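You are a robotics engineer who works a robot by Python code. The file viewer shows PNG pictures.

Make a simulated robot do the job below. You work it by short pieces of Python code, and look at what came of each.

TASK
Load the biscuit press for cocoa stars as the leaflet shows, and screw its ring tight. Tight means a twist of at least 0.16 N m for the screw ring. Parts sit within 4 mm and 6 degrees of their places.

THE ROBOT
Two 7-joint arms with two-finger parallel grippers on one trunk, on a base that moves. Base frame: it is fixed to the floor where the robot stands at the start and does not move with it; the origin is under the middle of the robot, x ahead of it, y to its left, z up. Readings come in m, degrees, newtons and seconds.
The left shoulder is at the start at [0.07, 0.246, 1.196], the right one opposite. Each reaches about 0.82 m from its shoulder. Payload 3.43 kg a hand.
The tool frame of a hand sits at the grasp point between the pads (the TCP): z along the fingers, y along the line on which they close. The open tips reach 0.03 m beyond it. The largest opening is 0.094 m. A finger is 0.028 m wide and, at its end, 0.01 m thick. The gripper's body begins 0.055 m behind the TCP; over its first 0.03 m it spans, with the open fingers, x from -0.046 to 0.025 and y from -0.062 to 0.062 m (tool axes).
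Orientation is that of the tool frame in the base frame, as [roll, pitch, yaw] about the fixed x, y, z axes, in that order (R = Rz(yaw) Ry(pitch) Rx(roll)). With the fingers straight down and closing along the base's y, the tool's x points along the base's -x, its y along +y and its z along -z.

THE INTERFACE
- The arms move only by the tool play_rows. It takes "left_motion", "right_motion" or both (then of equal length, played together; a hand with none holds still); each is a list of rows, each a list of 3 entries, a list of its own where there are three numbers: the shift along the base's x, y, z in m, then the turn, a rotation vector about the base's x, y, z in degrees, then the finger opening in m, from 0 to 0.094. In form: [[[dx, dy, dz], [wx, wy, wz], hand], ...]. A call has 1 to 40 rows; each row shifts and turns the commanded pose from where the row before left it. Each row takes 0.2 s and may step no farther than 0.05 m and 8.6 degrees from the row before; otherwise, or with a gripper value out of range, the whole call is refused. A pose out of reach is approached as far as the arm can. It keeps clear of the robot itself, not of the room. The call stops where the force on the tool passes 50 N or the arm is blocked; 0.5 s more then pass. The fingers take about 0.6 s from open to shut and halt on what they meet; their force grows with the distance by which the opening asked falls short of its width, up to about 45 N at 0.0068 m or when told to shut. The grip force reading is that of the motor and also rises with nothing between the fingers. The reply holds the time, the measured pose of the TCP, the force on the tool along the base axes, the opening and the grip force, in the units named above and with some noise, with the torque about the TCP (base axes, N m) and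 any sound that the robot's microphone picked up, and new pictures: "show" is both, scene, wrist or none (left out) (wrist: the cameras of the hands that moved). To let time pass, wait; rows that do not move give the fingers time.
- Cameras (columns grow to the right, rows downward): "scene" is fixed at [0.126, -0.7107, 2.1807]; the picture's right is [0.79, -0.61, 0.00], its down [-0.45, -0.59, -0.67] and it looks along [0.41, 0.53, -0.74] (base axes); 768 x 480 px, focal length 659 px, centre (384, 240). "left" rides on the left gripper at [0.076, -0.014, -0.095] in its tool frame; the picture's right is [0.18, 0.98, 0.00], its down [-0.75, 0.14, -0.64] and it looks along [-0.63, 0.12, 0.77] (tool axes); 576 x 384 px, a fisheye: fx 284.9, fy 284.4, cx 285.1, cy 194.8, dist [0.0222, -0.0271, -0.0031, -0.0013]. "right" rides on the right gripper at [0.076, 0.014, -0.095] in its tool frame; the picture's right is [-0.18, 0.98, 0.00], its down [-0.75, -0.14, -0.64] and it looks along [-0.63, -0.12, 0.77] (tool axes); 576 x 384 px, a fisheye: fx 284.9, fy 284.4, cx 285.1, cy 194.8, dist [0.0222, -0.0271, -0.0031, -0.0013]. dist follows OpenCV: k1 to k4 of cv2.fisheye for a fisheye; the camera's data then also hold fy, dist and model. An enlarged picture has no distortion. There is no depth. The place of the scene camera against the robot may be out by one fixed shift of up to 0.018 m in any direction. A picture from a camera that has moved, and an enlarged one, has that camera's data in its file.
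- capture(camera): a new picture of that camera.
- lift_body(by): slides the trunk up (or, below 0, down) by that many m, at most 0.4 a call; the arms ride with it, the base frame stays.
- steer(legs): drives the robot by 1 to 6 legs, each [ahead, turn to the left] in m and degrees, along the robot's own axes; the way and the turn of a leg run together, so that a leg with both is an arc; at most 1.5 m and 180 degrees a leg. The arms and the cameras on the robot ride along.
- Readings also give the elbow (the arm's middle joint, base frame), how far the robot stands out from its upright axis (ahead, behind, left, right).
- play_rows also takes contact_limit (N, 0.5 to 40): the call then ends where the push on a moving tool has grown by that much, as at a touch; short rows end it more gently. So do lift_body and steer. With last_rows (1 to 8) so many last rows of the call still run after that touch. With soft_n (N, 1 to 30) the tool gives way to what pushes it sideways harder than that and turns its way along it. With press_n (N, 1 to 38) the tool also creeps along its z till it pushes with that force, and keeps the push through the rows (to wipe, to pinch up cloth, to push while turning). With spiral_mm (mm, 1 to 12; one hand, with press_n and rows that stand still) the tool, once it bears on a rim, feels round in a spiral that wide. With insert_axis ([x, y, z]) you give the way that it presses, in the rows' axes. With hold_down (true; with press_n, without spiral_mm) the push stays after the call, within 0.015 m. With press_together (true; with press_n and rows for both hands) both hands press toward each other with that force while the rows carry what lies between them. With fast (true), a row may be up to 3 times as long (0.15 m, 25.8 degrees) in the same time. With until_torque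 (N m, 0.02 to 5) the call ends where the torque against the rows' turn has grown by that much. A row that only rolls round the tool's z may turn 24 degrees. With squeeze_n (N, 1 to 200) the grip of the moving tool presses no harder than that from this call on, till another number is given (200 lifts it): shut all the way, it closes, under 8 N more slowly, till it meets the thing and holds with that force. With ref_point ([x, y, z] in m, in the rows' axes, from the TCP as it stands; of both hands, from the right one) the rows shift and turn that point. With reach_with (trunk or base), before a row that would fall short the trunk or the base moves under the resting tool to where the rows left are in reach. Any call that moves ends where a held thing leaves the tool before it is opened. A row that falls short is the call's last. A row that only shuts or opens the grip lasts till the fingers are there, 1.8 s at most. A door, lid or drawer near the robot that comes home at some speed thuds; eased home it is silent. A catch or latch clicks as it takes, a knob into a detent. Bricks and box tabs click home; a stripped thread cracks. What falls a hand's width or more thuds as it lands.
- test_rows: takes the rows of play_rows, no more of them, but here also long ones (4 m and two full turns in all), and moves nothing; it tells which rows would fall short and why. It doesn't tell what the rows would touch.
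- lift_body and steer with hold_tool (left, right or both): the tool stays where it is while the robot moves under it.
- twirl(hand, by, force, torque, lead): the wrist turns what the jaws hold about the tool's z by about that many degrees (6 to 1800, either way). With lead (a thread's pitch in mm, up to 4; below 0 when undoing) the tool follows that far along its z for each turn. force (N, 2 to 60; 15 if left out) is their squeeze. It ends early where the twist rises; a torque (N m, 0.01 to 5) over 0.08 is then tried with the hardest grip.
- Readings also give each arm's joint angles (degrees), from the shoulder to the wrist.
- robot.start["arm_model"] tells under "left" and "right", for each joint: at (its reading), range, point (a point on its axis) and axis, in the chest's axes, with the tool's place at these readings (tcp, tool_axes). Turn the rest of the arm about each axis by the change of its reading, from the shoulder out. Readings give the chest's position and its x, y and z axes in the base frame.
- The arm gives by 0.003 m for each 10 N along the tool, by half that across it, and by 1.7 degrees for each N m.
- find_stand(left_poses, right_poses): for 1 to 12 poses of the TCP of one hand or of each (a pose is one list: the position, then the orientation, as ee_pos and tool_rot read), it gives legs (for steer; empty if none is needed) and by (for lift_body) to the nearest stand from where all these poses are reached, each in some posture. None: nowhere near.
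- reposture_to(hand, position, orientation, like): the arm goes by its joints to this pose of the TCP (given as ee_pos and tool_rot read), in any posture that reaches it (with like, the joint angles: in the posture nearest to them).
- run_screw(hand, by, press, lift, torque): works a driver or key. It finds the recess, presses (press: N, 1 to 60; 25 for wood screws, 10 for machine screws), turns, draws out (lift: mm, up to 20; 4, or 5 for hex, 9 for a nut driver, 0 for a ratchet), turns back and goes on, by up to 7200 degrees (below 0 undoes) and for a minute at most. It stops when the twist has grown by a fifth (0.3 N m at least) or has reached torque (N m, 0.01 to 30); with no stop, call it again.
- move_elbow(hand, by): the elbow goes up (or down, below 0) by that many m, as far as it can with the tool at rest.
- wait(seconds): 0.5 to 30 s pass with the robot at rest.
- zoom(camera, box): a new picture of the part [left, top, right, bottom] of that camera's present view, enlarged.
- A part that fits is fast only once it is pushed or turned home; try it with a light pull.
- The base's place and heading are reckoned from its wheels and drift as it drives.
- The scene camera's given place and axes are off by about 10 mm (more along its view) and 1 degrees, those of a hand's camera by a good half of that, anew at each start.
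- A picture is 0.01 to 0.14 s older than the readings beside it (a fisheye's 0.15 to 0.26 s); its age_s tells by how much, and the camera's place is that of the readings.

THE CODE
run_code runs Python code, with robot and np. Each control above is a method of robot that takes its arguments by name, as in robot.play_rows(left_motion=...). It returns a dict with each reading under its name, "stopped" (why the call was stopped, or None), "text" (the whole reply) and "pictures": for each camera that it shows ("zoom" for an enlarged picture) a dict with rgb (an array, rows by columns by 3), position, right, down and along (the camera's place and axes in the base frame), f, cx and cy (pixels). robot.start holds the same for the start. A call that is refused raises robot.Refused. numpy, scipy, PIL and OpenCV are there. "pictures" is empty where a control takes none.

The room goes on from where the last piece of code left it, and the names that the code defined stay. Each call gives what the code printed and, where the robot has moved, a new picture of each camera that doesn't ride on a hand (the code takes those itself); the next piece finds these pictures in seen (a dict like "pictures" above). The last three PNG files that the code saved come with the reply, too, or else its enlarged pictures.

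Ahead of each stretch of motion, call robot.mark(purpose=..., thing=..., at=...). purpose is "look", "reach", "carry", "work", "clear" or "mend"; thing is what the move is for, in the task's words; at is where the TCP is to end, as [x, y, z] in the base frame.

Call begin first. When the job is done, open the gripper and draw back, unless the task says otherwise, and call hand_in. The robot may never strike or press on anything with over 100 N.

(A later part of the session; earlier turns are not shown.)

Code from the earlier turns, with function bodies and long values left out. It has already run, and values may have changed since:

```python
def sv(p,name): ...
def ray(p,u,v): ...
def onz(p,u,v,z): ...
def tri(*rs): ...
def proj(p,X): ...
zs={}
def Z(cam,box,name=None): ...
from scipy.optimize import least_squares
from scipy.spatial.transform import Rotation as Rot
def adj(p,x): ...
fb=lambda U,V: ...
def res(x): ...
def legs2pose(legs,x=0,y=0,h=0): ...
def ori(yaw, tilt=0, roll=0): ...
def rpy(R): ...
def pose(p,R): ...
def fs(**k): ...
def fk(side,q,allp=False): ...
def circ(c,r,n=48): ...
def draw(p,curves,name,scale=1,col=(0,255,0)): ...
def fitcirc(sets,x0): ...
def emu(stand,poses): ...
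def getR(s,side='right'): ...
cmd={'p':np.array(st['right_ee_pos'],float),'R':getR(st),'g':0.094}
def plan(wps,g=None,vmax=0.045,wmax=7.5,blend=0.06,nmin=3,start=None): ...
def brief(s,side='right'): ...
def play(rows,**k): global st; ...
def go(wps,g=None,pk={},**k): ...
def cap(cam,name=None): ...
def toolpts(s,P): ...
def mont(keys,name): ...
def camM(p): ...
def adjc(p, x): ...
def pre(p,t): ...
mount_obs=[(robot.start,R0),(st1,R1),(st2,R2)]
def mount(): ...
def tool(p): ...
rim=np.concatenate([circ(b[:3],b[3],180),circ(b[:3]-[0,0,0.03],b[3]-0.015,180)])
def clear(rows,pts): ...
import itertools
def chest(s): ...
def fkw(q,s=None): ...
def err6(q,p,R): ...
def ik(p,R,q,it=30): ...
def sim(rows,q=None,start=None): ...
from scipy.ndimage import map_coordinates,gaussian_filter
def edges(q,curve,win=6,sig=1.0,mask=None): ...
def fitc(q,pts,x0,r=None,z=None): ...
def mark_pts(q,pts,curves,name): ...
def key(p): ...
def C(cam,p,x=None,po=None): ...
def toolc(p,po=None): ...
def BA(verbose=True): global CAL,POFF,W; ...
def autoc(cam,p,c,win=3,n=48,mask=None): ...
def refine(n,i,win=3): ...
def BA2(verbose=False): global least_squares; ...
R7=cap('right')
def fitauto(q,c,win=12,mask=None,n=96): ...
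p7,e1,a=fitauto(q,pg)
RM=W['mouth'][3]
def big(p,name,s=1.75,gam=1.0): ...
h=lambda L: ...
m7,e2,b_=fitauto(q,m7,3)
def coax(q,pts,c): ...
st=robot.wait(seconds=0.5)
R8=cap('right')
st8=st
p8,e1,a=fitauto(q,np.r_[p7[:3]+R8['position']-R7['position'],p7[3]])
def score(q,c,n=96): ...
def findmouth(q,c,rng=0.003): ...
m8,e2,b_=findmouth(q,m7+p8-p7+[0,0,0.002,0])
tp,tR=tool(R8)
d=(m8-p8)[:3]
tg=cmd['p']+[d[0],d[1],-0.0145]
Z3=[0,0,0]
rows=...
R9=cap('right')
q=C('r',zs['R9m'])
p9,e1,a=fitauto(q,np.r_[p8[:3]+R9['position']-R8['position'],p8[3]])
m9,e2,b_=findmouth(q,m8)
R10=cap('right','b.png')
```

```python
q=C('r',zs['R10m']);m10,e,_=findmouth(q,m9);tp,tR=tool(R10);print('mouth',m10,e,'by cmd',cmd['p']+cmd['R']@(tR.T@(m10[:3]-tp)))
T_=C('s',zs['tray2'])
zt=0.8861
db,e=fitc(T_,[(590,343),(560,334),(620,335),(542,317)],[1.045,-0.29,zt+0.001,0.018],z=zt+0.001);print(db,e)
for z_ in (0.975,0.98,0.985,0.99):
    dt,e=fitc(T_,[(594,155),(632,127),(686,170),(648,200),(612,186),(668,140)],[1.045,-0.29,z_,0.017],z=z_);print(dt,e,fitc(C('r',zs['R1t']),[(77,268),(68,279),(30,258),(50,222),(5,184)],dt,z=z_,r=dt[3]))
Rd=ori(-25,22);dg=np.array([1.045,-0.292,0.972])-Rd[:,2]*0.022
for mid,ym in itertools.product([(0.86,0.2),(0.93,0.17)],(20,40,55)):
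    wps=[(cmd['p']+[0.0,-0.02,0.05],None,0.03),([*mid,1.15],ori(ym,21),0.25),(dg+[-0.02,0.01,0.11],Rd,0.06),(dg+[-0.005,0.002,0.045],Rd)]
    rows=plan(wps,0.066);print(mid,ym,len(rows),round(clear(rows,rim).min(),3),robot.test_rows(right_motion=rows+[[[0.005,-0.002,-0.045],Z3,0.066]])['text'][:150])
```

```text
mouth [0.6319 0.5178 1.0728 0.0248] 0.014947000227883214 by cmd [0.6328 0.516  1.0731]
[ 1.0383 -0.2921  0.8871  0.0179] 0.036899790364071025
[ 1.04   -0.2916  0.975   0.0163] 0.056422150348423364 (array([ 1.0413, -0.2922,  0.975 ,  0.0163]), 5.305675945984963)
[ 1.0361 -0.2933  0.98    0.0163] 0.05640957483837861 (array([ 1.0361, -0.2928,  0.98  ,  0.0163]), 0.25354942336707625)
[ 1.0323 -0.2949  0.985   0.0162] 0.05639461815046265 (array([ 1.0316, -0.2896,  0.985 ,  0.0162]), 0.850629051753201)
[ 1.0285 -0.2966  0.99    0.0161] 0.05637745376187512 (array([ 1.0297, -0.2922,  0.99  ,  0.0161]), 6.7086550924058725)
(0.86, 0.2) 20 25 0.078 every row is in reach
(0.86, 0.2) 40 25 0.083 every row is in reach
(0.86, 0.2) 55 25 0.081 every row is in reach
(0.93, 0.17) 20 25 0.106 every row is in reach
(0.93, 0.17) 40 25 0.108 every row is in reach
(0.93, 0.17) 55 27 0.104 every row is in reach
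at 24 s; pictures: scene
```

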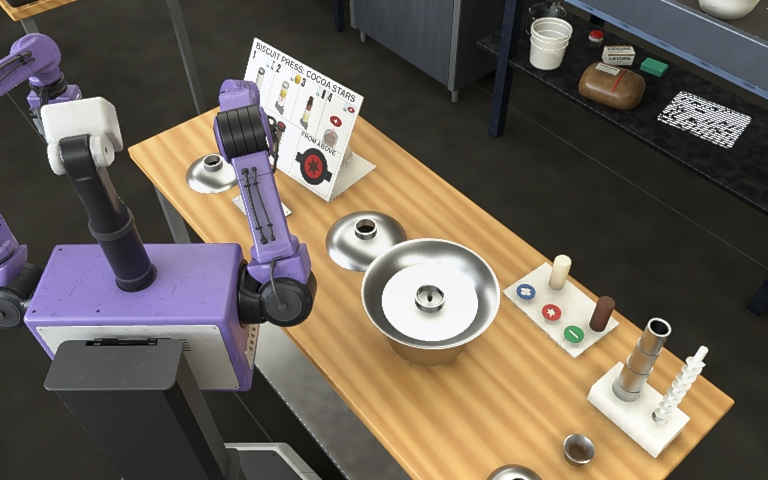

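```python
def go(wps,g=None,pk={},still=2,**k):
    rows=plan(wps,g,**k);rows+=[[Z3,Z3,rows[-1][2]]]*still;assert len(rows)<=40,len(rows)
    t=robot.test_rows(right_motion=rows)['text']
    assert t.startswith('every row'),t
    return play(rows,**pk)
Rd=ori(-22,20);dg=np.array([1.037,-0.2925,0.966])-Rd[:,2]*0.022
wps=[(cmd['p']+[0.0,-0.02,0.05],None,0.03),([0.88,0.19,1.15],ori(35,20),0.25),(dg+[-0.015,0.02,0.11],Rd,0.06),(dg+[0,0,0.042],Rd)]
print(robot.test_rows(right_motion=plan(wps,0.066)+[[[0,0,-0.042],Z3,0.066]])['text'])
robot.mark(purpose='reach',thing='cocoa dough',at=list(map(float,dg)))
go(wps,0.066)
R11=cap('right','a.png');st11=st;cmd11=dict(cmd);mount_obs.append((st,R11))
zs['R11']=Z('right',[220,10,350,150]);q=C('r',zs['R11'])
draw(q,[circ([1.037,-0.2925,0.979],0.0163),circ([1.037,-0.2925,0.887],0.0179)],'b.png')
```

```text
every row is in reach
t 30.0 stop None 
 pos [1.0304, -0.2901, 1.0282] rot [-180.0, 19.6, 157.9] F [-0.2, 0.1, -1.0] M [-0.03, 0.01, 0.0] gap 0.0656 0.0 
 q [145.4, 59.7, -69.6, 45.6, 38.5, -60.5, 3.1] elbow [0.6934, -0.0979, 1.2897] chest [0.1977, 0.0978, 1.1961]
  left_mean force [-0.13, -0.04, -0.05]
  right_mean force [0.79, 0.01, -0.21]
  right joints allow a turn about the tool's z of [170.0, -180.0]
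 cmd [ 1.03   -0.2897  1.0287] err mm [ 0.3765 -0.4187 -0.4732] deg [ 0.1502  0.3707 -0.1   ]
at 30 s; pictures: scene, a.png, b.png
```

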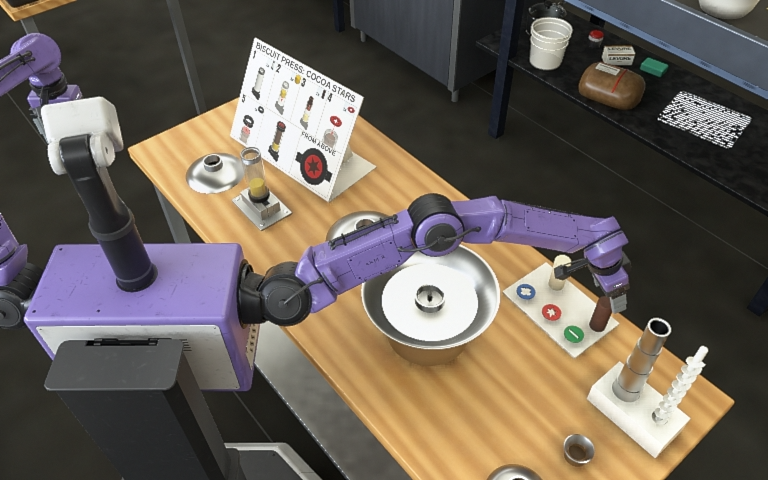

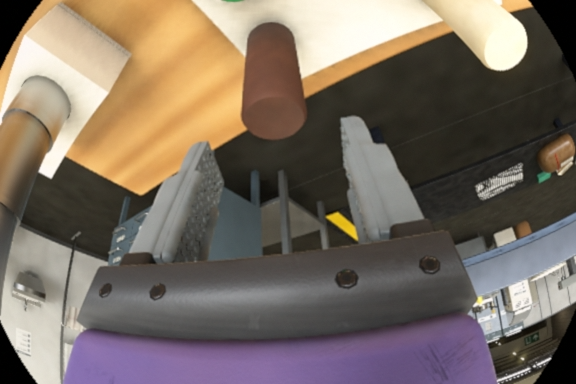

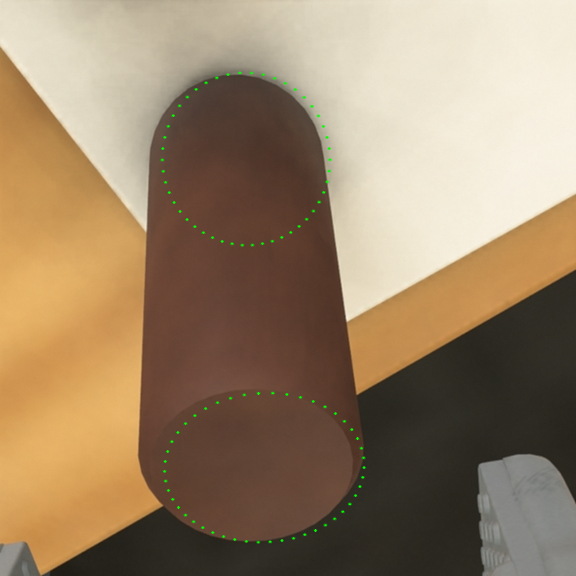

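```python
zs['bar2']=Z('scene',[198,135,326,215],'c.png')
d11,e,pts=fitauto(q,np.array([1.036,-0.2945,0.979,0.0163]),6);print(d11,e)
def bycmd(X,p,c): tp,tR=tool(p);return c['p']+(X[:3]-tp)
dc=bycmd(d11,R11,cmd11);print(dc)
dg=np.r_[dc[:2],dc[2]-0.013]-Rd[:,2]*0.022
robot.mark(purpose='reach',thing='cocoa dough',at=list(map(float,dg)))
go([(dg,None)],vmax=0.02,still=0)
R12=cap('right','a.png');zs['R12']=Z('right',[210,40,350,200],'b.png')
```

```text
[ 1.0342 -0.2932  0.9805  0.0163] 0.04621638683914575
[ 1.0337 -0.2912  0.9821]
t 31.1 stop None 
 pos [1.0288, -0.2888, 0.9907] rot [179.9, 19.7, 157.9] F [-0.5, -0.1, -0.1] M [0.02, 0.01, 0.0] gap 0.0656 0.1 
 q [142.3, 61.8, -65.9, 47.4, 37.0, -55.1, 0.8] elbow [0.6985, -0.1006, 1.2766] chest [0.1977, 0.0978, 1.1961]
  right joints allow a turn about the tool's z of [180.0, -180.0]
 cmd [ 1.0267 -0.2884  0.9898] err mm [ 2.1213 -0.4008  0.9385] deg [ 0.1998  0.2427 -0.066 ]
at 31 s; pictures: scene, c.png, a.png, b.png
```

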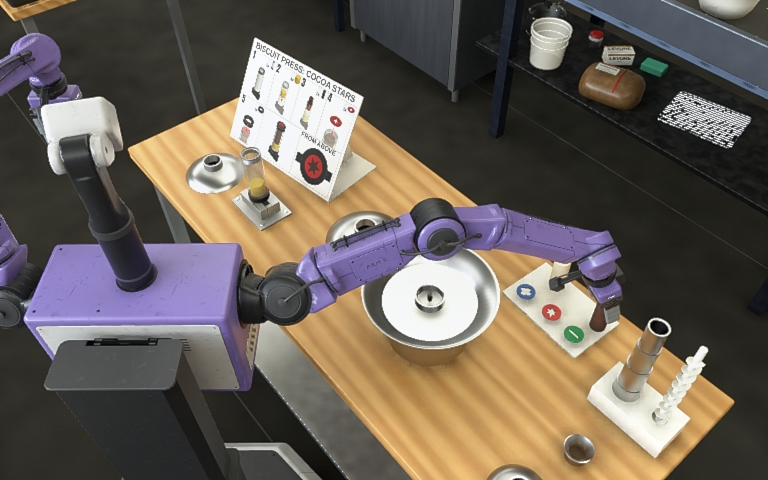

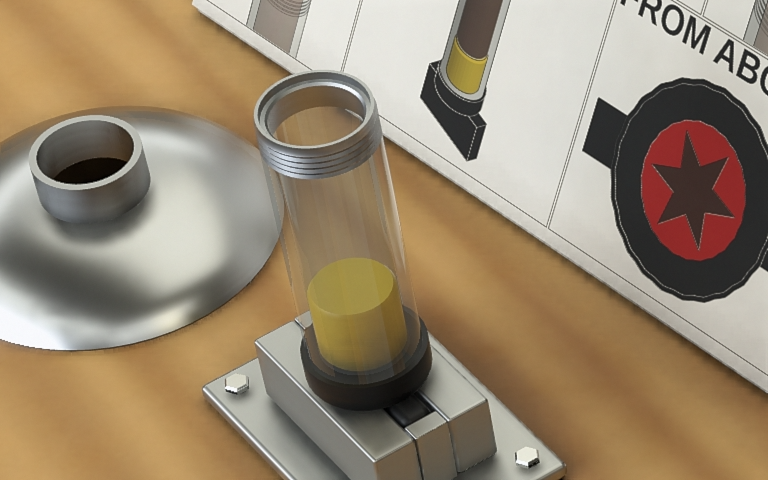

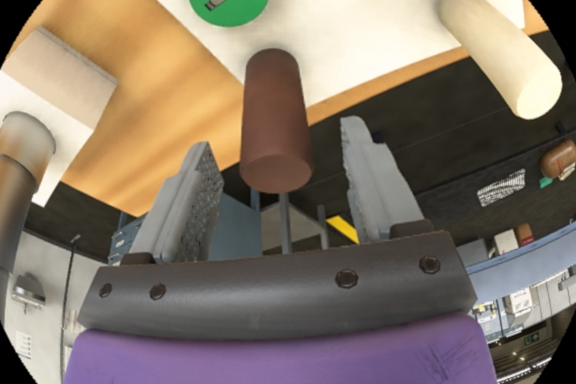

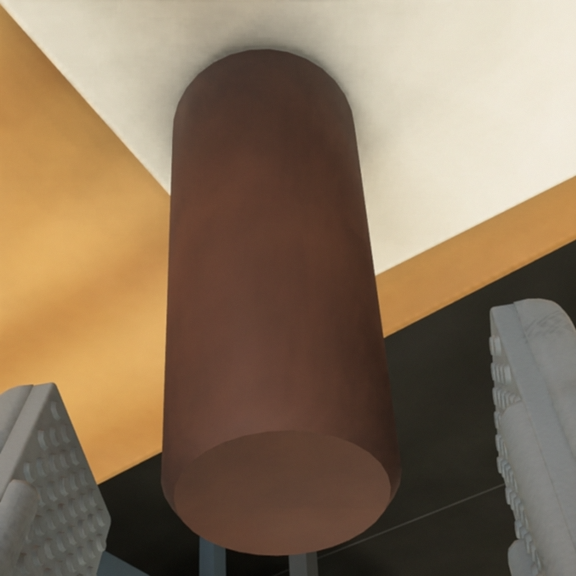

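```python
q=C('r',zs['R12']);d12,e=fitc(q,[(175,497),(285,430),(390,490),(280,556)],d11,r=0.0163);d12,e,_=fitauto(q,d12,3);tp,tR=tool(R12);it=tR.T@(d12[:3]-tp);print(d12,e,it)
sh=cmd['R'][:,1]*it[1]+np.array([0,0,-0.001])
robot.mark(purpose='reach',thing='cocoa dough',at=list(map(float,cmd['p']+sh)))
play([[list(map(float,sh)),Z3,0.046],[Z3,Z3,0.0],[Z3,Z3,0.0]],squeeze_n=7.5)
R13=cap('right');cmd13=dict(cmd);zs['R13']=Z('right',[210,40,350,200]);q=C('r',zs['R13'])
d13,e,pts=fitauto(q,d12+[0,0,0.002,0],12);tp,tR=tool(R13);print(d13,e,tR.T@(d13[:3]-tp))
mark_pts(q,pts,[circ(d13[:3],d13[3]),circ(np.r_[d13[:2],0.8865],0.0163),circ(np.r_[d13[:2],0.889],0.018)],'a.png')
MOUTH=np.array([0.6328,0.516,1.0731])
Rb=ori(70,20);offd=tR.T@(np.r_[d13[:2],0.8865]-tp);hov=MOUTH+[0,0,0.012]-Rb@offd;print(hov)
for mid,ym in itertools.product([(0.88,0.17),(0.95,0.17)],(35,50,65)):
    wps=[(cmd['p']+[-0.01,0,0.2],Rd,0.07),([*mid,1.22],ori(ym,20),0.25),(hov+[0,0,0.025],Rb,0.02),(hov,Rb)]
    rows=plan(wps);print(mid,ym,len(rows),robot.test_rows(right_motion=rows+[[[0,0,-0.08],Z3,0.0]])['text'][:150])
```

```text
[ 1.0339 -0.2928  0.9771  0.0163] 0.04556517998187404 [-0.0029 -0.0004  0.0132]
t 33.5 stop None 
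 pos [1.0274, -0.2885, 0.9894] rot [179.9, 19.8, 157.9] F [-0.1, 0.0, 0.6] M [-0.01, -0.02, 0.01] gap 0.0367 5.3 
 q [142.3, 61.8, -65.7, 47.9, 36.8, -54.4, 0.5] elbow [0.6955, -0.0976, 1.2766] chest [0.1976, 0.0978, 1.1961]
  left_mean force [-0.04, 0.21, 0.1]
  right_mean force [0.12, 0.11, 0.82]
  right joints allow a turn about the tool's z of [180.0, -180.0]
 cmd [ 1.0265 -0.2888  0.9888] err mm [0.8726 0.2737 0.6385] deg [ 0.1622  0.1501 -0.066 ]
[ 1.0312 -0.2916  0.9814  0.0163] 0.051069219802423606 [-0.0018 -0.0004  0.0082]
[0.6308 0.5116 1.1871]
(0.88, 0.17) 35 28 every row is in reach
(0.88, 0.17) 50 28 every row is in reach
(0.88, 0.17) 65 31 every row is in reach
(0.95, 0.17) 35 28 every row is in reach
(0.95, 0.17) 50 28 every row is in reach
(0.95, 0.17) 65 32 every row is in reach
at 34 s; pictures: scene, a.png
```

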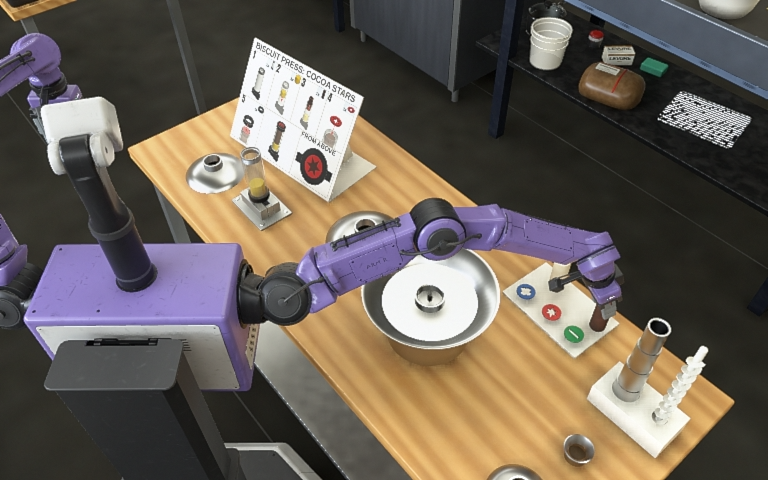

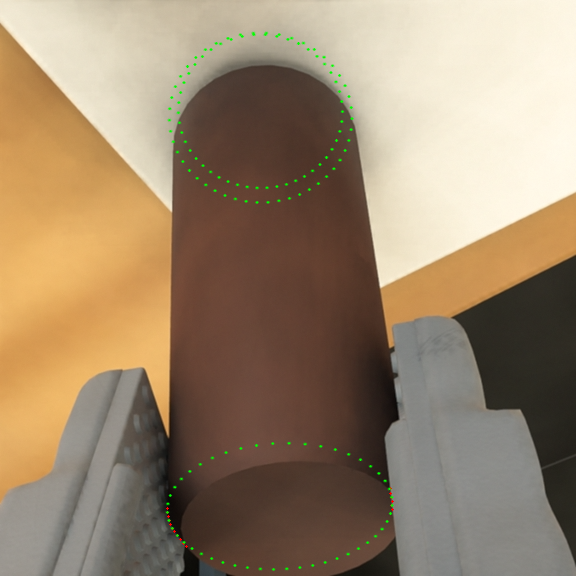

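```python
zs['R13']=Z('right',[205,40,355,212]);q=C('r',zs['R13'])
print([(k,zs[k]['f'],zs[k]['cx'],zs[k]['cy']) for k in('R12','R13')])
def cylsil(q,top,ax,L,r,rt,ch,n=40):
    ax=ax/np.linalg.norm(ax);v=q['position']-top;e1=v-ax*(v@ax);D=np.linalg.norm(e1);e1/=D;e2=np.cross(ax,e1);a=np.arccos(r/D)
    s=np.linspace(ch+0.002,L-ch-0.002,n)[:,None]
    sides=[top+ax*s+r*(np.cos(a)*e1+sg*np.sin(a)*e2) for sg in(1,-1)]
    t=np.linspace(0,2*np.pi,60,endpoint=False)[:,None];tc=top+rt*(np.cos(t)*e1+np.sin(t)*e2)
    t=np.linspace(-a,a,30)[:,None];bc=top+ax*(L-ch)+r*(np.cos(t)*e1+np.sin(t)*e2)
    return sides+[tc,bc]
draw(q,cylsil(q,np.array([1.0355,-0.2925,0.979]),np.array([0,0,-1.]),0.0925,0.0185,0.0166,0.003),'a.png',2)
```

```text
[('R12', 903.7, 307.1, 559.1), ('R13', 843.2, 305.9, 523.6)]
at 34 s; pictures: a.png
```

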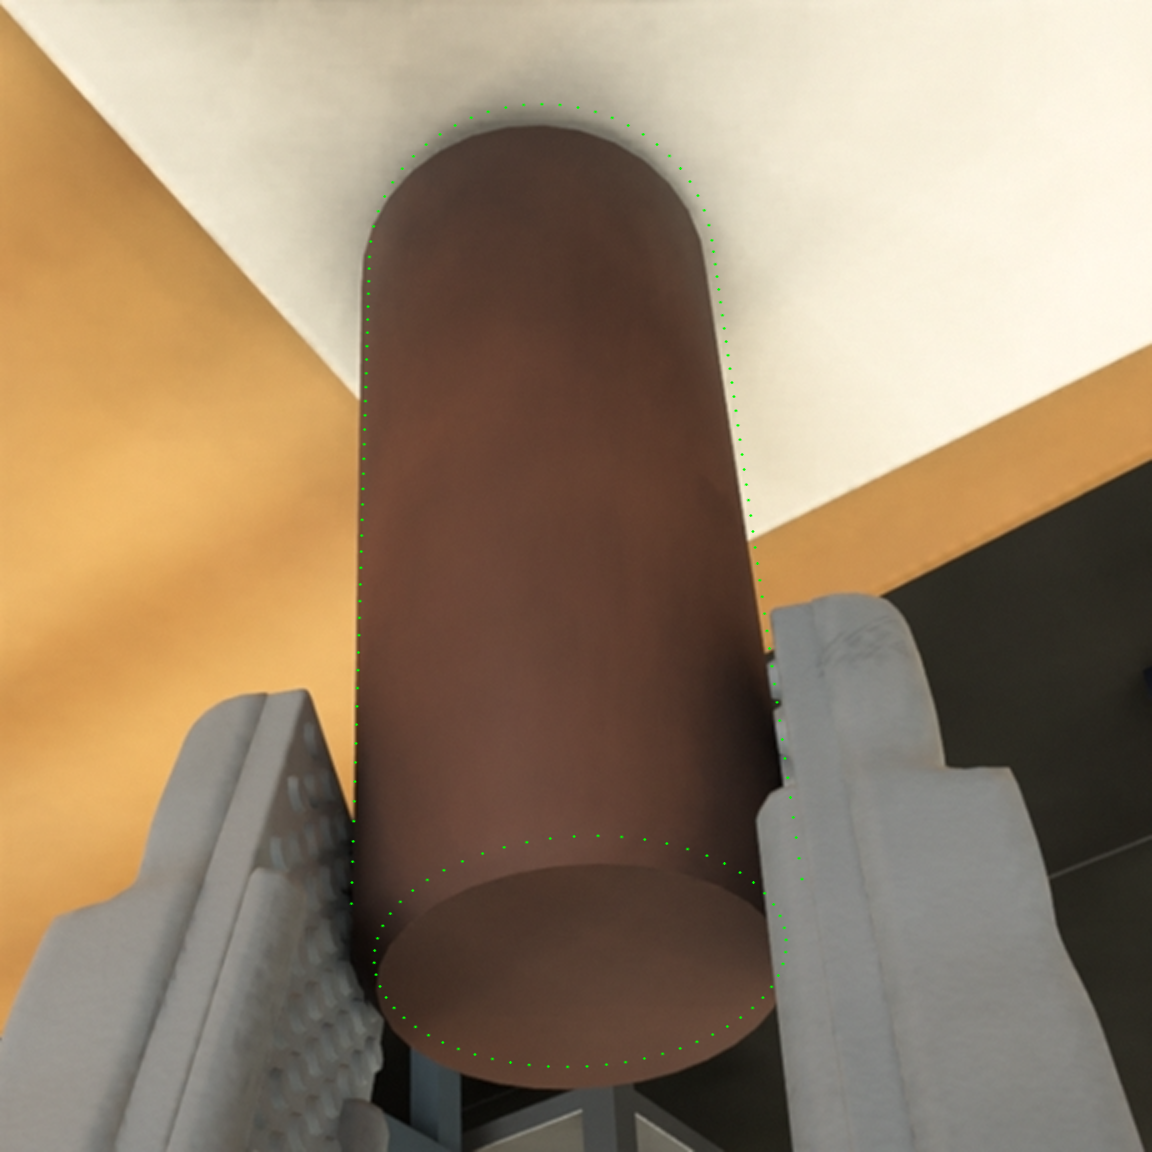

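```python
def fitcyl(q,x0,free,wins=(16,5,2.5),maskf=None):
    x=np.array(x0,float) # top3, tilt2, L, r, rt
    cur=lambda x:cylsil(q,x[:3],np.array([x[3],x[4],-1.]),x[5],x[6],x[7],0.003)
    for w_ in wins:
        E=[]
        for i,c in enumerate(cur(x)):
            cc=c if i==2 else (c[12:] if i<2 else c)
            e=edges(q,cc,w_,mask=maskf);E.append(np.array(e if i==2 else e[1:-1]).reshape(-1,2))
        def f(y):
            z=x.copy();z[free]=y;r=[]
            for i,(c,e) in enumerate(zip(cur(z),E)):
                if len(e)==0: continue
                uv=proj(q,c);uv=np.vstack([uv,uv[:1]]) if i==2 else uv;a=uv[:-1];b=uv[1:];j=np.linalg.norm(e[:,None]-(a+b)[None]/2,axis=2).argmin(1);t=(b-a)[j];t/=np.linalg.norm(t,axis=1)[:,None]
                r.append((e-a[j])[:,0]*t[:,1]-(e-a[j])[:,1]*t[:,0])
            return np.concatenate(r)
        s=least_squares(f,x[free],loss='cauchy',f_scale=max(1,w_/4),x_scale=0.001);x[free]=s.x
    return x,float(np.median(np.abs(s.fun))),cur(x)
xd,e,cv_=fitcyl(q,[1.036,-0.2935,0.981,0,0,0.0925,0.0185,0.0163],[0,1,2,5,7],(10,5,2.5));print(xd,e);draw(q,cv_,'c.png')
tp,tR=tool(R13);offd=tR.T@(xd[:3]-[0,0,xd[5]]-tp);topd=tR.T@(xd[:3]-tp);hov=MOUTH+[0,0,0.012]-Rb@offd;print(hov,offd,topd)
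assert e<0.6 and abs(topd[1])<0.001
wps=[(cmd['p']+[-0.01,0,0.2],Rd,0.07),([0.91,0.17,1.22],ori(48,20),0.25),(hov+[0,0,0.025],Rb,0.02),(hov,Rb)]
robot.mark(purpose='carry',thing='cocoa dough',at=list(map(float,hov-[0,0,0.078])))
go(wps)
R14=cap('right','a.png');cmd14=dict(cmd);st14=st;zs['R14']=Z('right',[205,40,355,212]);zs['R14m']=Z('right',[232,15,322,105],'b.png')
```

```text
[ 1.0359 -0.2935  0.9809  0.      0.      0.0923  0.0185  0.0163] 0.6871271103708667
[0.6292 0.5068 1.185 ] [ 0.0249 -0.0003  0.0973] [-0.0063 -0.0003  0.0104]
Traceback (most recent call last):
  File "code47", line 20, in <module>
    assert e<0.6 and abs(topd[1])<0.001
           ^^^^^^^^^^^^^^^^^^^^^^^^^^^^
AssertionError
at 34 s; pictures: c.png
```

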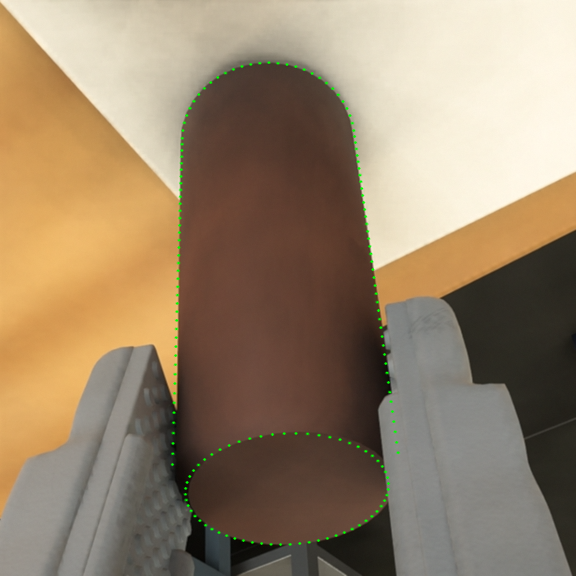

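```python
hov=hov+[0,0,0.002]
wps=[(cmd['p']+[-0.01,0,0.2],Rd,0.07),([0.91,0.17,1.22],ori(48,20),0.25),(hov+[0,0,0.025],Rb,0.02),(hov,Rb)]
robot.mark(purpose='carry',thing='cocoa dough',at=list(map(float,hov-[0,0,0.078])))
go(wps,still=3)
R14=cap('right','a.png');cmd14=dict(cmd);st14=st;zs['R14']=Z('right',[205,40,355,212]);zs['R14m']=Z('right',[232,15,322,105])
tp,tR=tool(R14);q=C('r',zs['R14']);x14=xd.copy();x14[:3]=tp+tR@topd
x14,e,cv_=fitcyl(q,x14,[0,1,2,3,4],(6,4,2.5));print(x14,e);draw(q,cv_,'b.png')
q=C('r',zs['R14m']);m14,e,pts=findmouth(q,np.r_[MOUTH+tp-cmd['p'],RM],0.004);print(m14,e);mark_pts(q,pts,[circ(m14[:3],RM)],'c.png')
bot=x14[:3]+np.array([x14[3],x14[4],-1])*x14[5];print('mouth-bottom',m14[:3]-bot,'mouth-top',m14[:3]-x14[:3])
```

```text
t 39.8 stop None 
 pos [0.6288, 0.5058, 1.1893] rot [179.9, 20.0, -110.1] F [0.8, 0.0, -2.9] M [0.03, -0.01, -0.01] gap 0.0367 4.4 
 q [157.5, -11.3, 10.6, 84.3, 25.1, -60.2, 9.7] elbow [0.4688, 0.146, 1.4459] chest [0.1976, 0.0981, 1.1958]
  left_mean force [-0.27, -0.04, 0.23]
  right_mean force [-0.13, 0.24, -1.26]
  right joints allow a turn about the tool's z of [40.0, -240.0]
 cmd [0.6292 0.5068 1.187 ] err mm [-0.3657 -1.0232  2.251 ] deg [ 0.0322  0.0883 -0.0658]
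[0.6319 0.5154 1.18   0.0134 0.0124 0.0923 0.0185 0.0163] 0.23930384969078466
[0.6329 0.5177 1.0723 0.0248] 0.030414193001919443
mouth-bottom [-0.0003  0.0012 -0.0154] mouth-top [ 0.0009  0.0024 -0.1077]
at 40 s; pictures: scene, a.png, b.png, c.png
```

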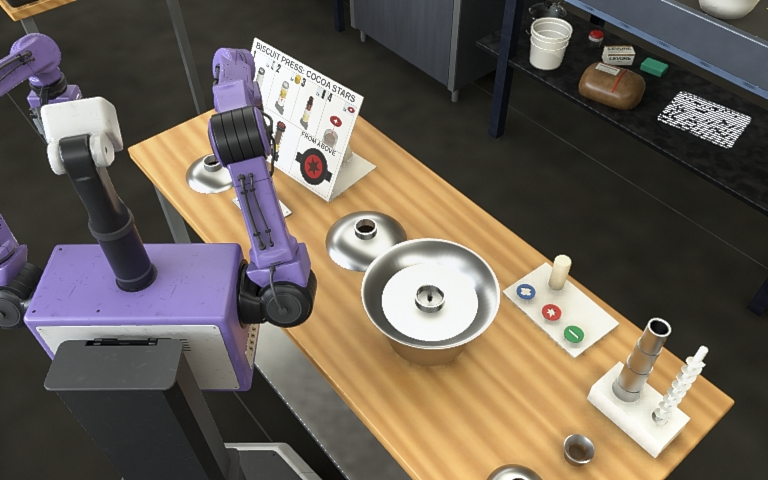

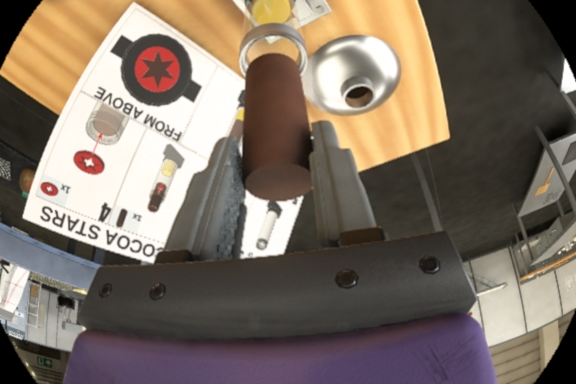

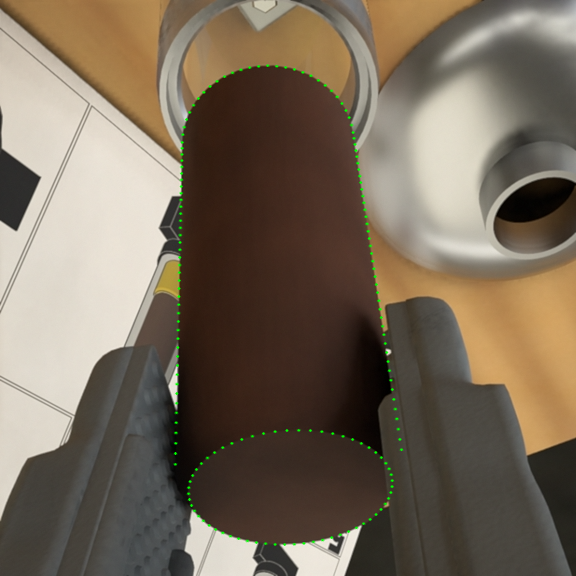

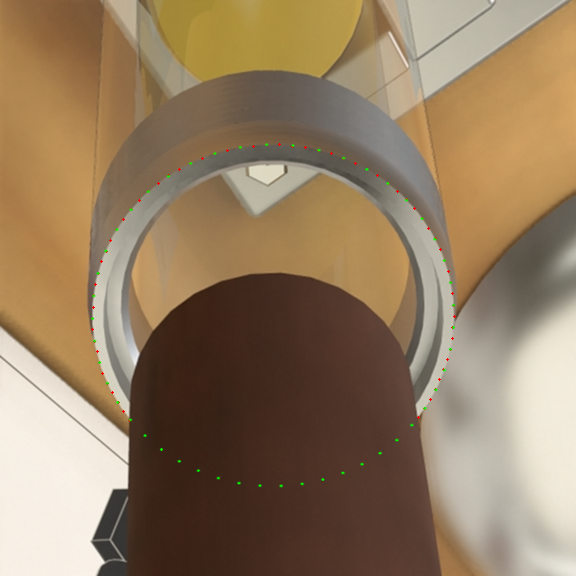

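```python
w=np.degrees([-x14[4],x14[3],0])*0.7;dxy=np.array([0.0006,0.002])
rows=[[[float(dxy[0]/2),float(dxy[1]/2),-0.004],list(map(float,w/2)),0.0]]*2+[[[0,0,-0.005],Z3,0.0]]*13+[[[0,0,-0.003],Z3,0.0],[[0,0,-0.0015],Z3,0.0]]
robot.mark(purpose='carry',thing='cocoa dough',at=list(map(float,cmd['p']+[0.0006,0.002,-0.0775])))
play(rows,contact_limit=5)
R15=cap('right','a.png');zs['L15']=Z('left',[0,60,90,155],'b.png')
```

```text
t 43.7 stop None 
 pos [0.6304, 0.5099, 1.1094] rot [179.6, 19.2, -110.2] F [-0.4, -0.2, -1.3] M [-0.01, -0.02, 0.0] gap 0.0367 4.8 
 q [150.6, -10.6, 12.2, 88.7, 18.2, -48.0, 7.8] elbow [0.4905, 0.1705, 1.428] chest [0.1976, 0.0981, 1.1967]
  right joints allow a turn about the tool's z of [30.0, -230.0]
 cmd [0.6298 0.5088 1.1095] err mm [ 0.6343  1.0768 -0.149 ] deg [-0.1262  0.0922 -0.0656]
at 44 s; pictures: scene, a.png, b.png
```

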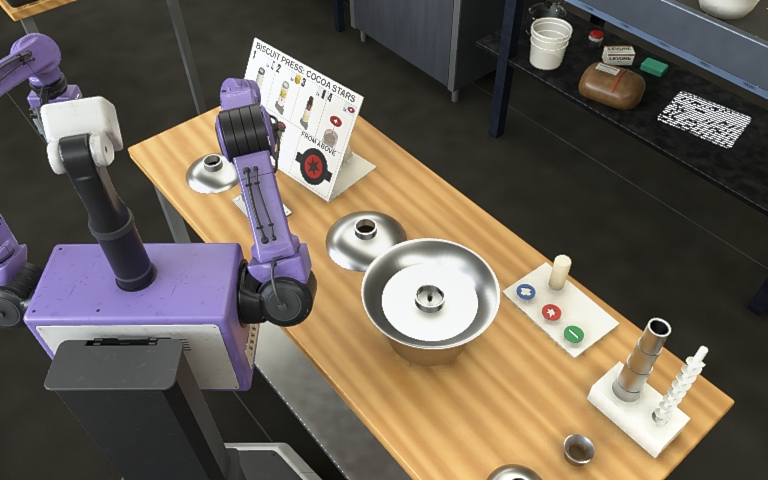

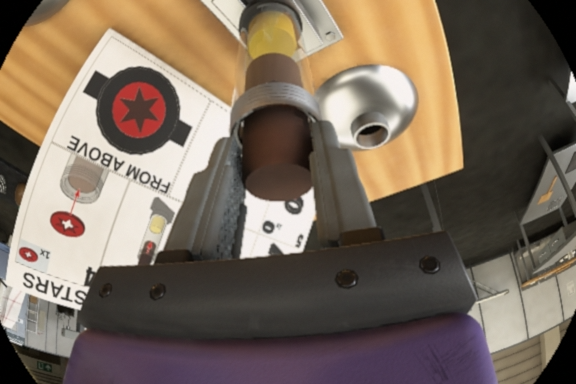

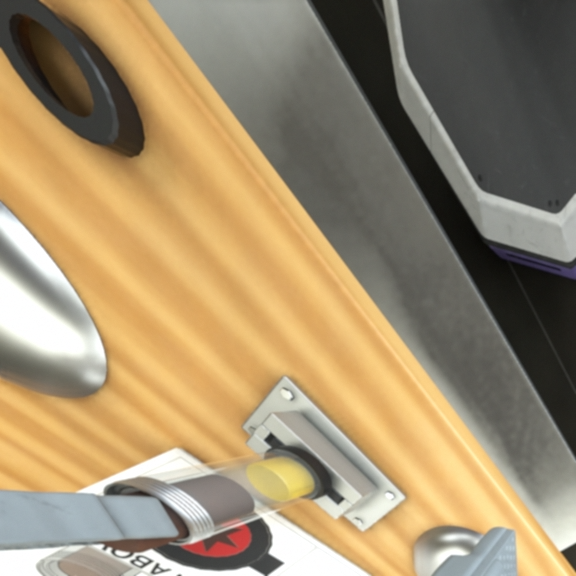

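```python
robot.mark(purpose='clear',thing='cocoa dough',at=list(map(float,cmd['p'])))
play([[Z3,Z3,0.06]]*3)
R16=cap('right');cmd16=dict(cmd);st16=st;zs['R16']=Z('right',[195,0,365,180],'a.png');zs['R16m']=Z('right',[215,70,335,190])
q=C('r',zs['R16m']);tp,tR=tool(R16);m16,e,_=findmouth(q,np.r_[MOUTH+tp-cmd['p'],RM]);print('mouth',m16,e,bycmd(m16,R16,cmd))
zs['disc']=Z('scene',[520,292,584,332],'b.png');print({a:b for a,b in zs['disc'].items() if a in('f','cx','cy')})
zs['L16']=Z('left',[0,60,90,155],'c.png')
```

```text
t 44.9 stop None 
 pos [0.6304, 0.5101, 1.1092] rot [179.6, 19.1, -110.2] F [0.1, -0.5, -0.2] M [0.0, 0.02, -0.02] gap 0.0599 0.1 
 q [150.5, -10.6, 12.2, 88.7, 18.3, -48.0, 7.9] elbow [0.4888, 0.1695, 1.4267] chest [0.1975, 0.098, 1.1967]
  left_mean force [0.06, -0.06, 0.04]
  right_mean force [-0.06, -0.01, -0.51]
  right joints allow a turn about the tool's z of [30.0, -230.0]
 cmd [0.6298 0.5088 1.1095] err mm [ 0.6343  1.2768 -0.349 ] deg [-0.2201  0.1266 -0.0657]
mouth [0.6312 0.5172 1.0739 0.0248] 0.02690439054739771 [0.6321 0.5163 1.074 ]
{'f': 7912.7, 'cx': -1632.0, 'cy': -624.0}
at 45 s; pictures: scene, a.png, b.png, c.png
```

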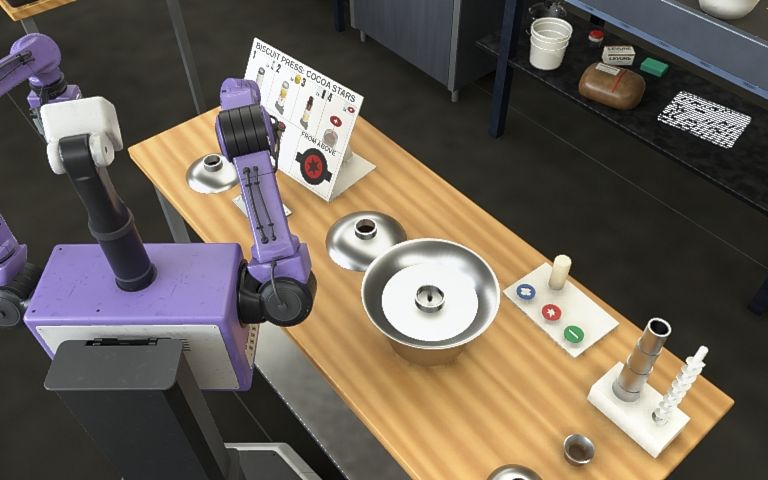

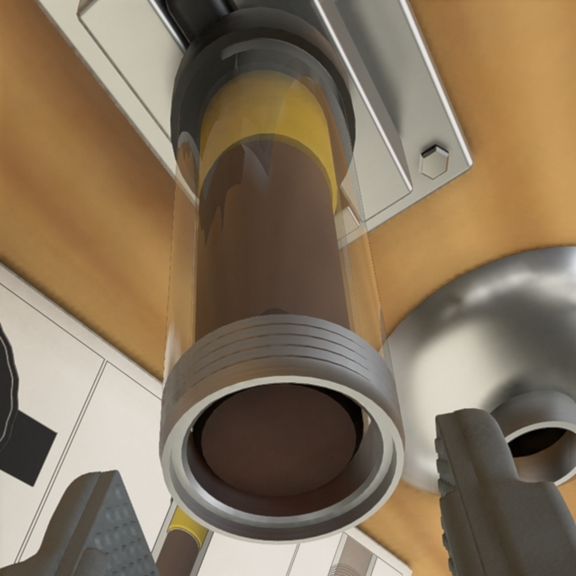

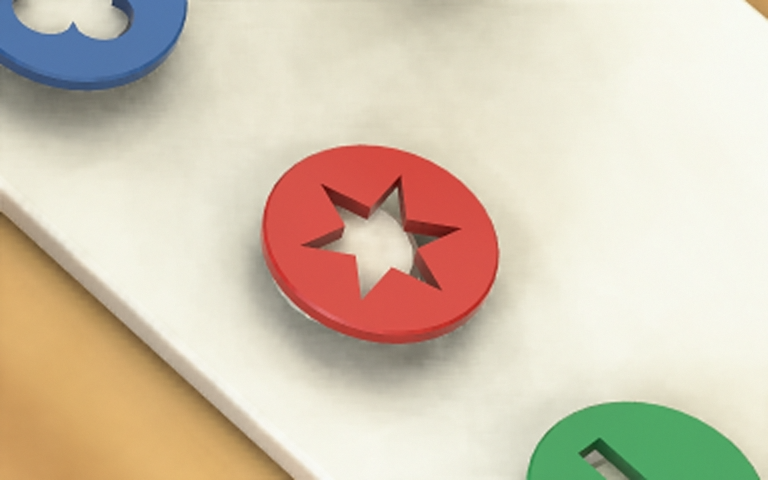

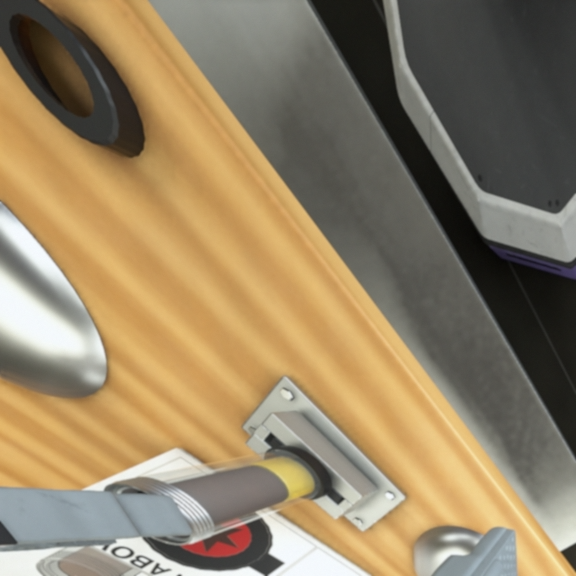

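```python
q=C('s',zs['disc'])
def starang(q,pts,z):
    P=np.array([onz(q,u,v,z) for u,v in pts]);c=P.mean(0);a=np.arctan2(*(P-c)[:,1::-1].T);return c,np.degrees(np.angle(np.exp(6j*a).mean()))/6%60,np.linalg.norm(P-c,axis=1)
print(starang(q,[(401,176),(461,228),(442,291),(362,300),(301,246),(321,183)],0.9007))
dsc=np.array([0.9761,-0.2071,0.9007,0.0222]);o=autoc('s',zs['disc'],dsc,5);dsc,e=fitc(q,o[2],dsc,z=0.9007)
mark_pts(q,o[2],[circ(dsc[:3]-[0,0,0.004],dsc[3])],'a.png')
print('dough top',coax(C('r',zs['R16']),[(201,440),(357,432),(278,496)],m16))
dg=np.array([0.975,-0.207,0.927])
for yg in (-20,0,15):
  for mid in [(0.82,0.2),(0.88,0.19)]:
    wps=[(cmd['p']+[0.0,-0.02,0.05],None,0.03),([*mid,1.14],ori((70+yg)/2,10),0.25),(dg+[-0.01,0.02,0.15],ori(yg),0.06),(dg+[0,0,0.04],ori(yg))]
    rows=plan(wps,0.066);print(yg,mid,len(rows),round(clear(rows,rim).min(),3),robot.test_rows(right_motion=rows+[[[0,0,-0.04],Z3,0.066]])['text'][:150])
```

```text
(array([ 0.9765, -0.207 ,  0.9007]), np.float64(29.3687091395304), array([0.0156, 0.0157, 0.0158, 0.0158, 0.0158, 0.0159]))
s [ 0.976  -0.2071  0.9007  0.0223] 0.044 46
dough top (np.float64(-7.81), np.float64(16.54), array([ 0.5, -0.5, -0. ]))
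-20 (0.82, 0.2) 24 0.036 every row is in reach
-20 (0.88, 0.19) 24 0.036 every row is in reach
0 (0.82, 0.2) 24 0.039 every row is in reach
0 (0.88, 0.19) 24 0.039 every row is in reach
15 (0.82, 0.2) 24 0.036 every row is in reach
15 (0.88, 0.19) 24 0.046 every row is in reach
at 45 s; pictures: scene, a.png
```

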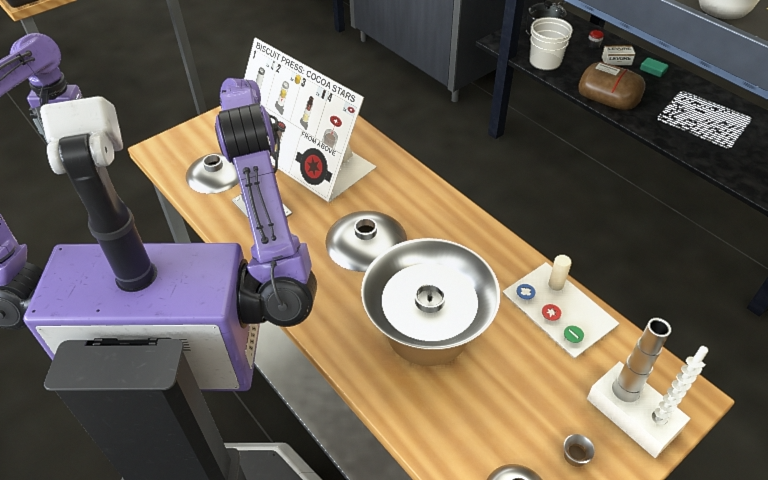

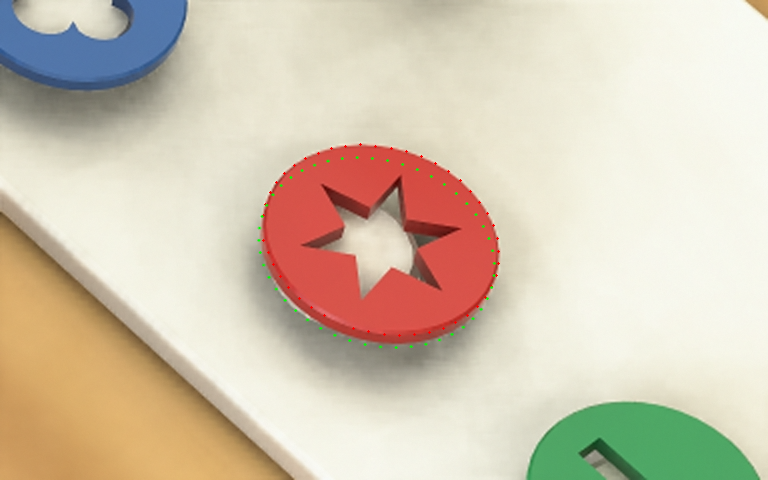

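```python
Rs=ori(3);dg=np.array([0.974,-0.2068,0.927])
wps=[(cmd['p']+[0.0,-0.02,0.05],None,0.03),([0.87,0.19,1.14],ori(36,10),0.25),(dg+[-0.005,0.02,0.16],Rs,0.06),(dg+[0,0,0.028],Rs)]
robot.mark(purpose='reach',thing='red star disc',at=list(map(float,dg)))
go(wps,0.06,still=2)
R17=cap('right','a.png');cmd17=dict(cmd);st17=st;zs['R17']=Z('right',[225,65,355,175]);q=C('r',zs['R17'])
draw(q,[circ(dsc[:3],dsc[3])],'b.png',2)
zs['S17']=Z('scene',[512,275,608,335],'c.png')
```

```text
t 50.2 stop None 
 pos [0.9732, -0.2066, 0.9548] rot [179.8, -0.3, -176.9] F [-0.1, 0.0, 0.7] M [-0.03, 0.01, 0.0] gap 0.0599 0.0 
 q [143.0, 58.4, -56.5, 55.7, 27.9, -70.4, -8.5] elbow [0.6979, -0.0816, 1.2905] chest [0.1976, 0.0979, 1.1959]
  left_mean force [-0.19, 0.19, -0.18]
  right_mean force [0.18, -0.15, -0.23]
  right joints allow a turn about the tool's z of [190.0, -180.0]
 cmd [ 0.974  -0.2068  0.955 ] err mm [-0.8  0.2 -0.2] deg [0.1838 0.3102 0.0995]
at 50 s; pictures: scene, a.png, b.png, c.png
```

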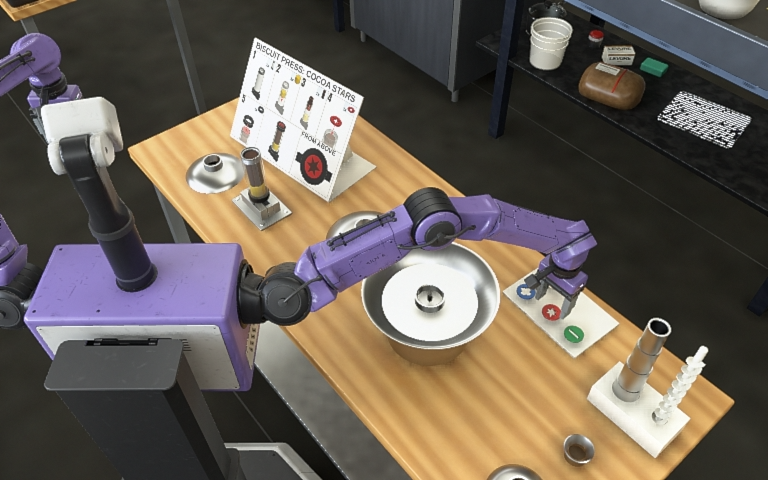

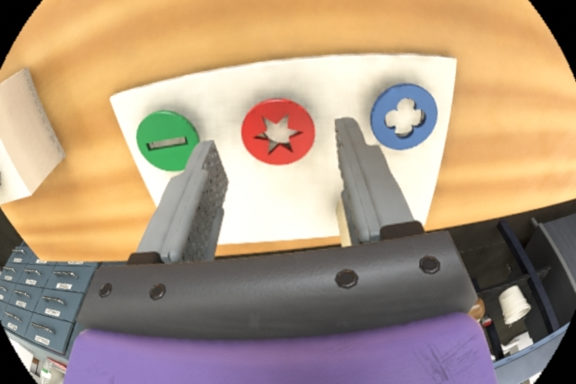

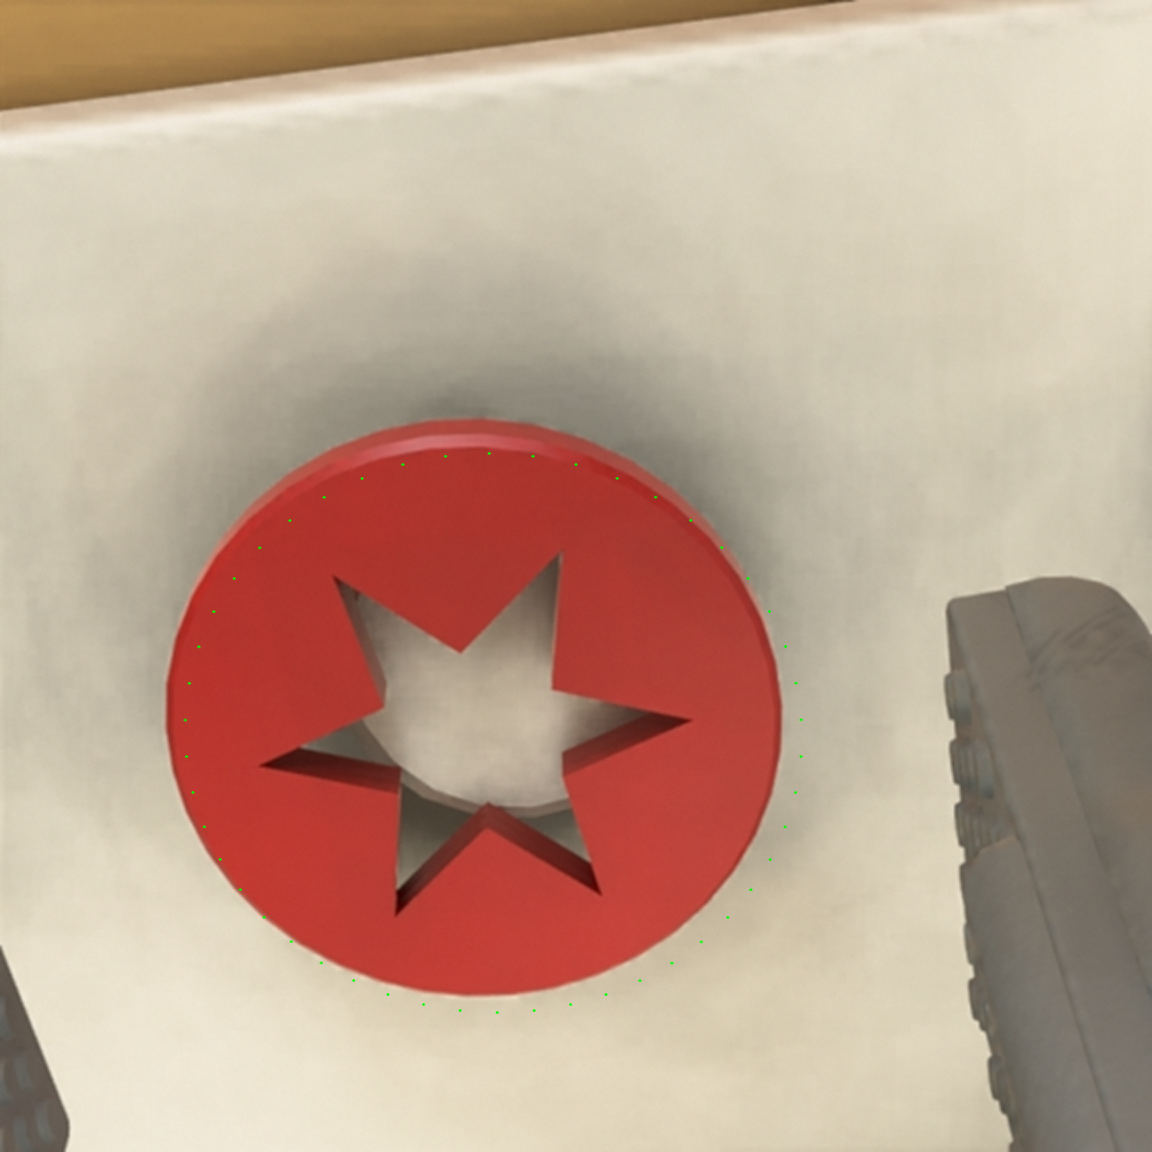

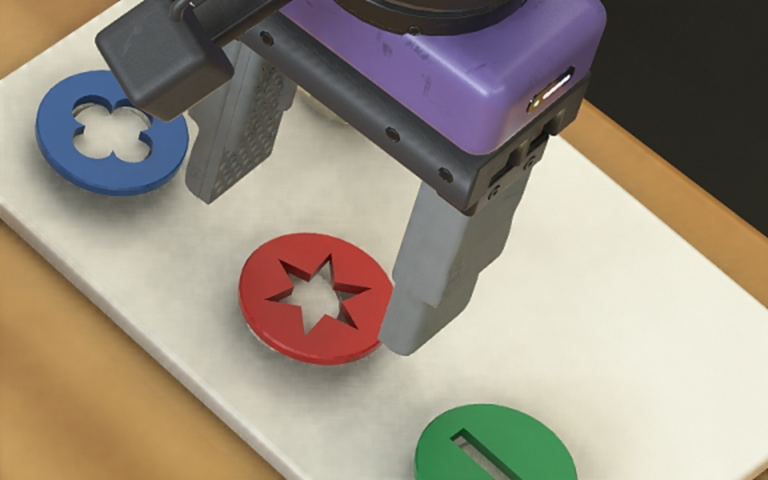

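```python
zs['R17g']=Z('right',[100,80,210,180]);zs['R17b']=Z('right',[360,45,470,160]);mont(['R17g','R17b'],'a.png')
zs['R17f1']=Z('right',[175,125,245,195]);zs['R17f2']=Z('right',[310,105,380,175]);mont(['R17f1','R17f2'],'b.png')
star17=h([(332,574),(563,550),(693,720),(602,896),(395,917),(258,766)])
for z_ in (0.899,0.901): print(starang(q,star17,z_))
zs['bar3']=Z('scene',[219,135,283,175],'c.png')
```

```text
(array([ 0.9757, -0.2085,  0.899 ]), np.float64(29.099156904076512), array([0.0161, 0.016 , 0.016 , 0.016 , 0.0161, 0.016 ]))
(array([ 0.9747, -0.2083,  0.901 ]), np.float64(29.099156904076498), array([0.0159, 0.0158, 0.0158, 0.0158, 0.0159, 0.0158]))
at 50 s; pictures: a.png, b.png, c.png
```

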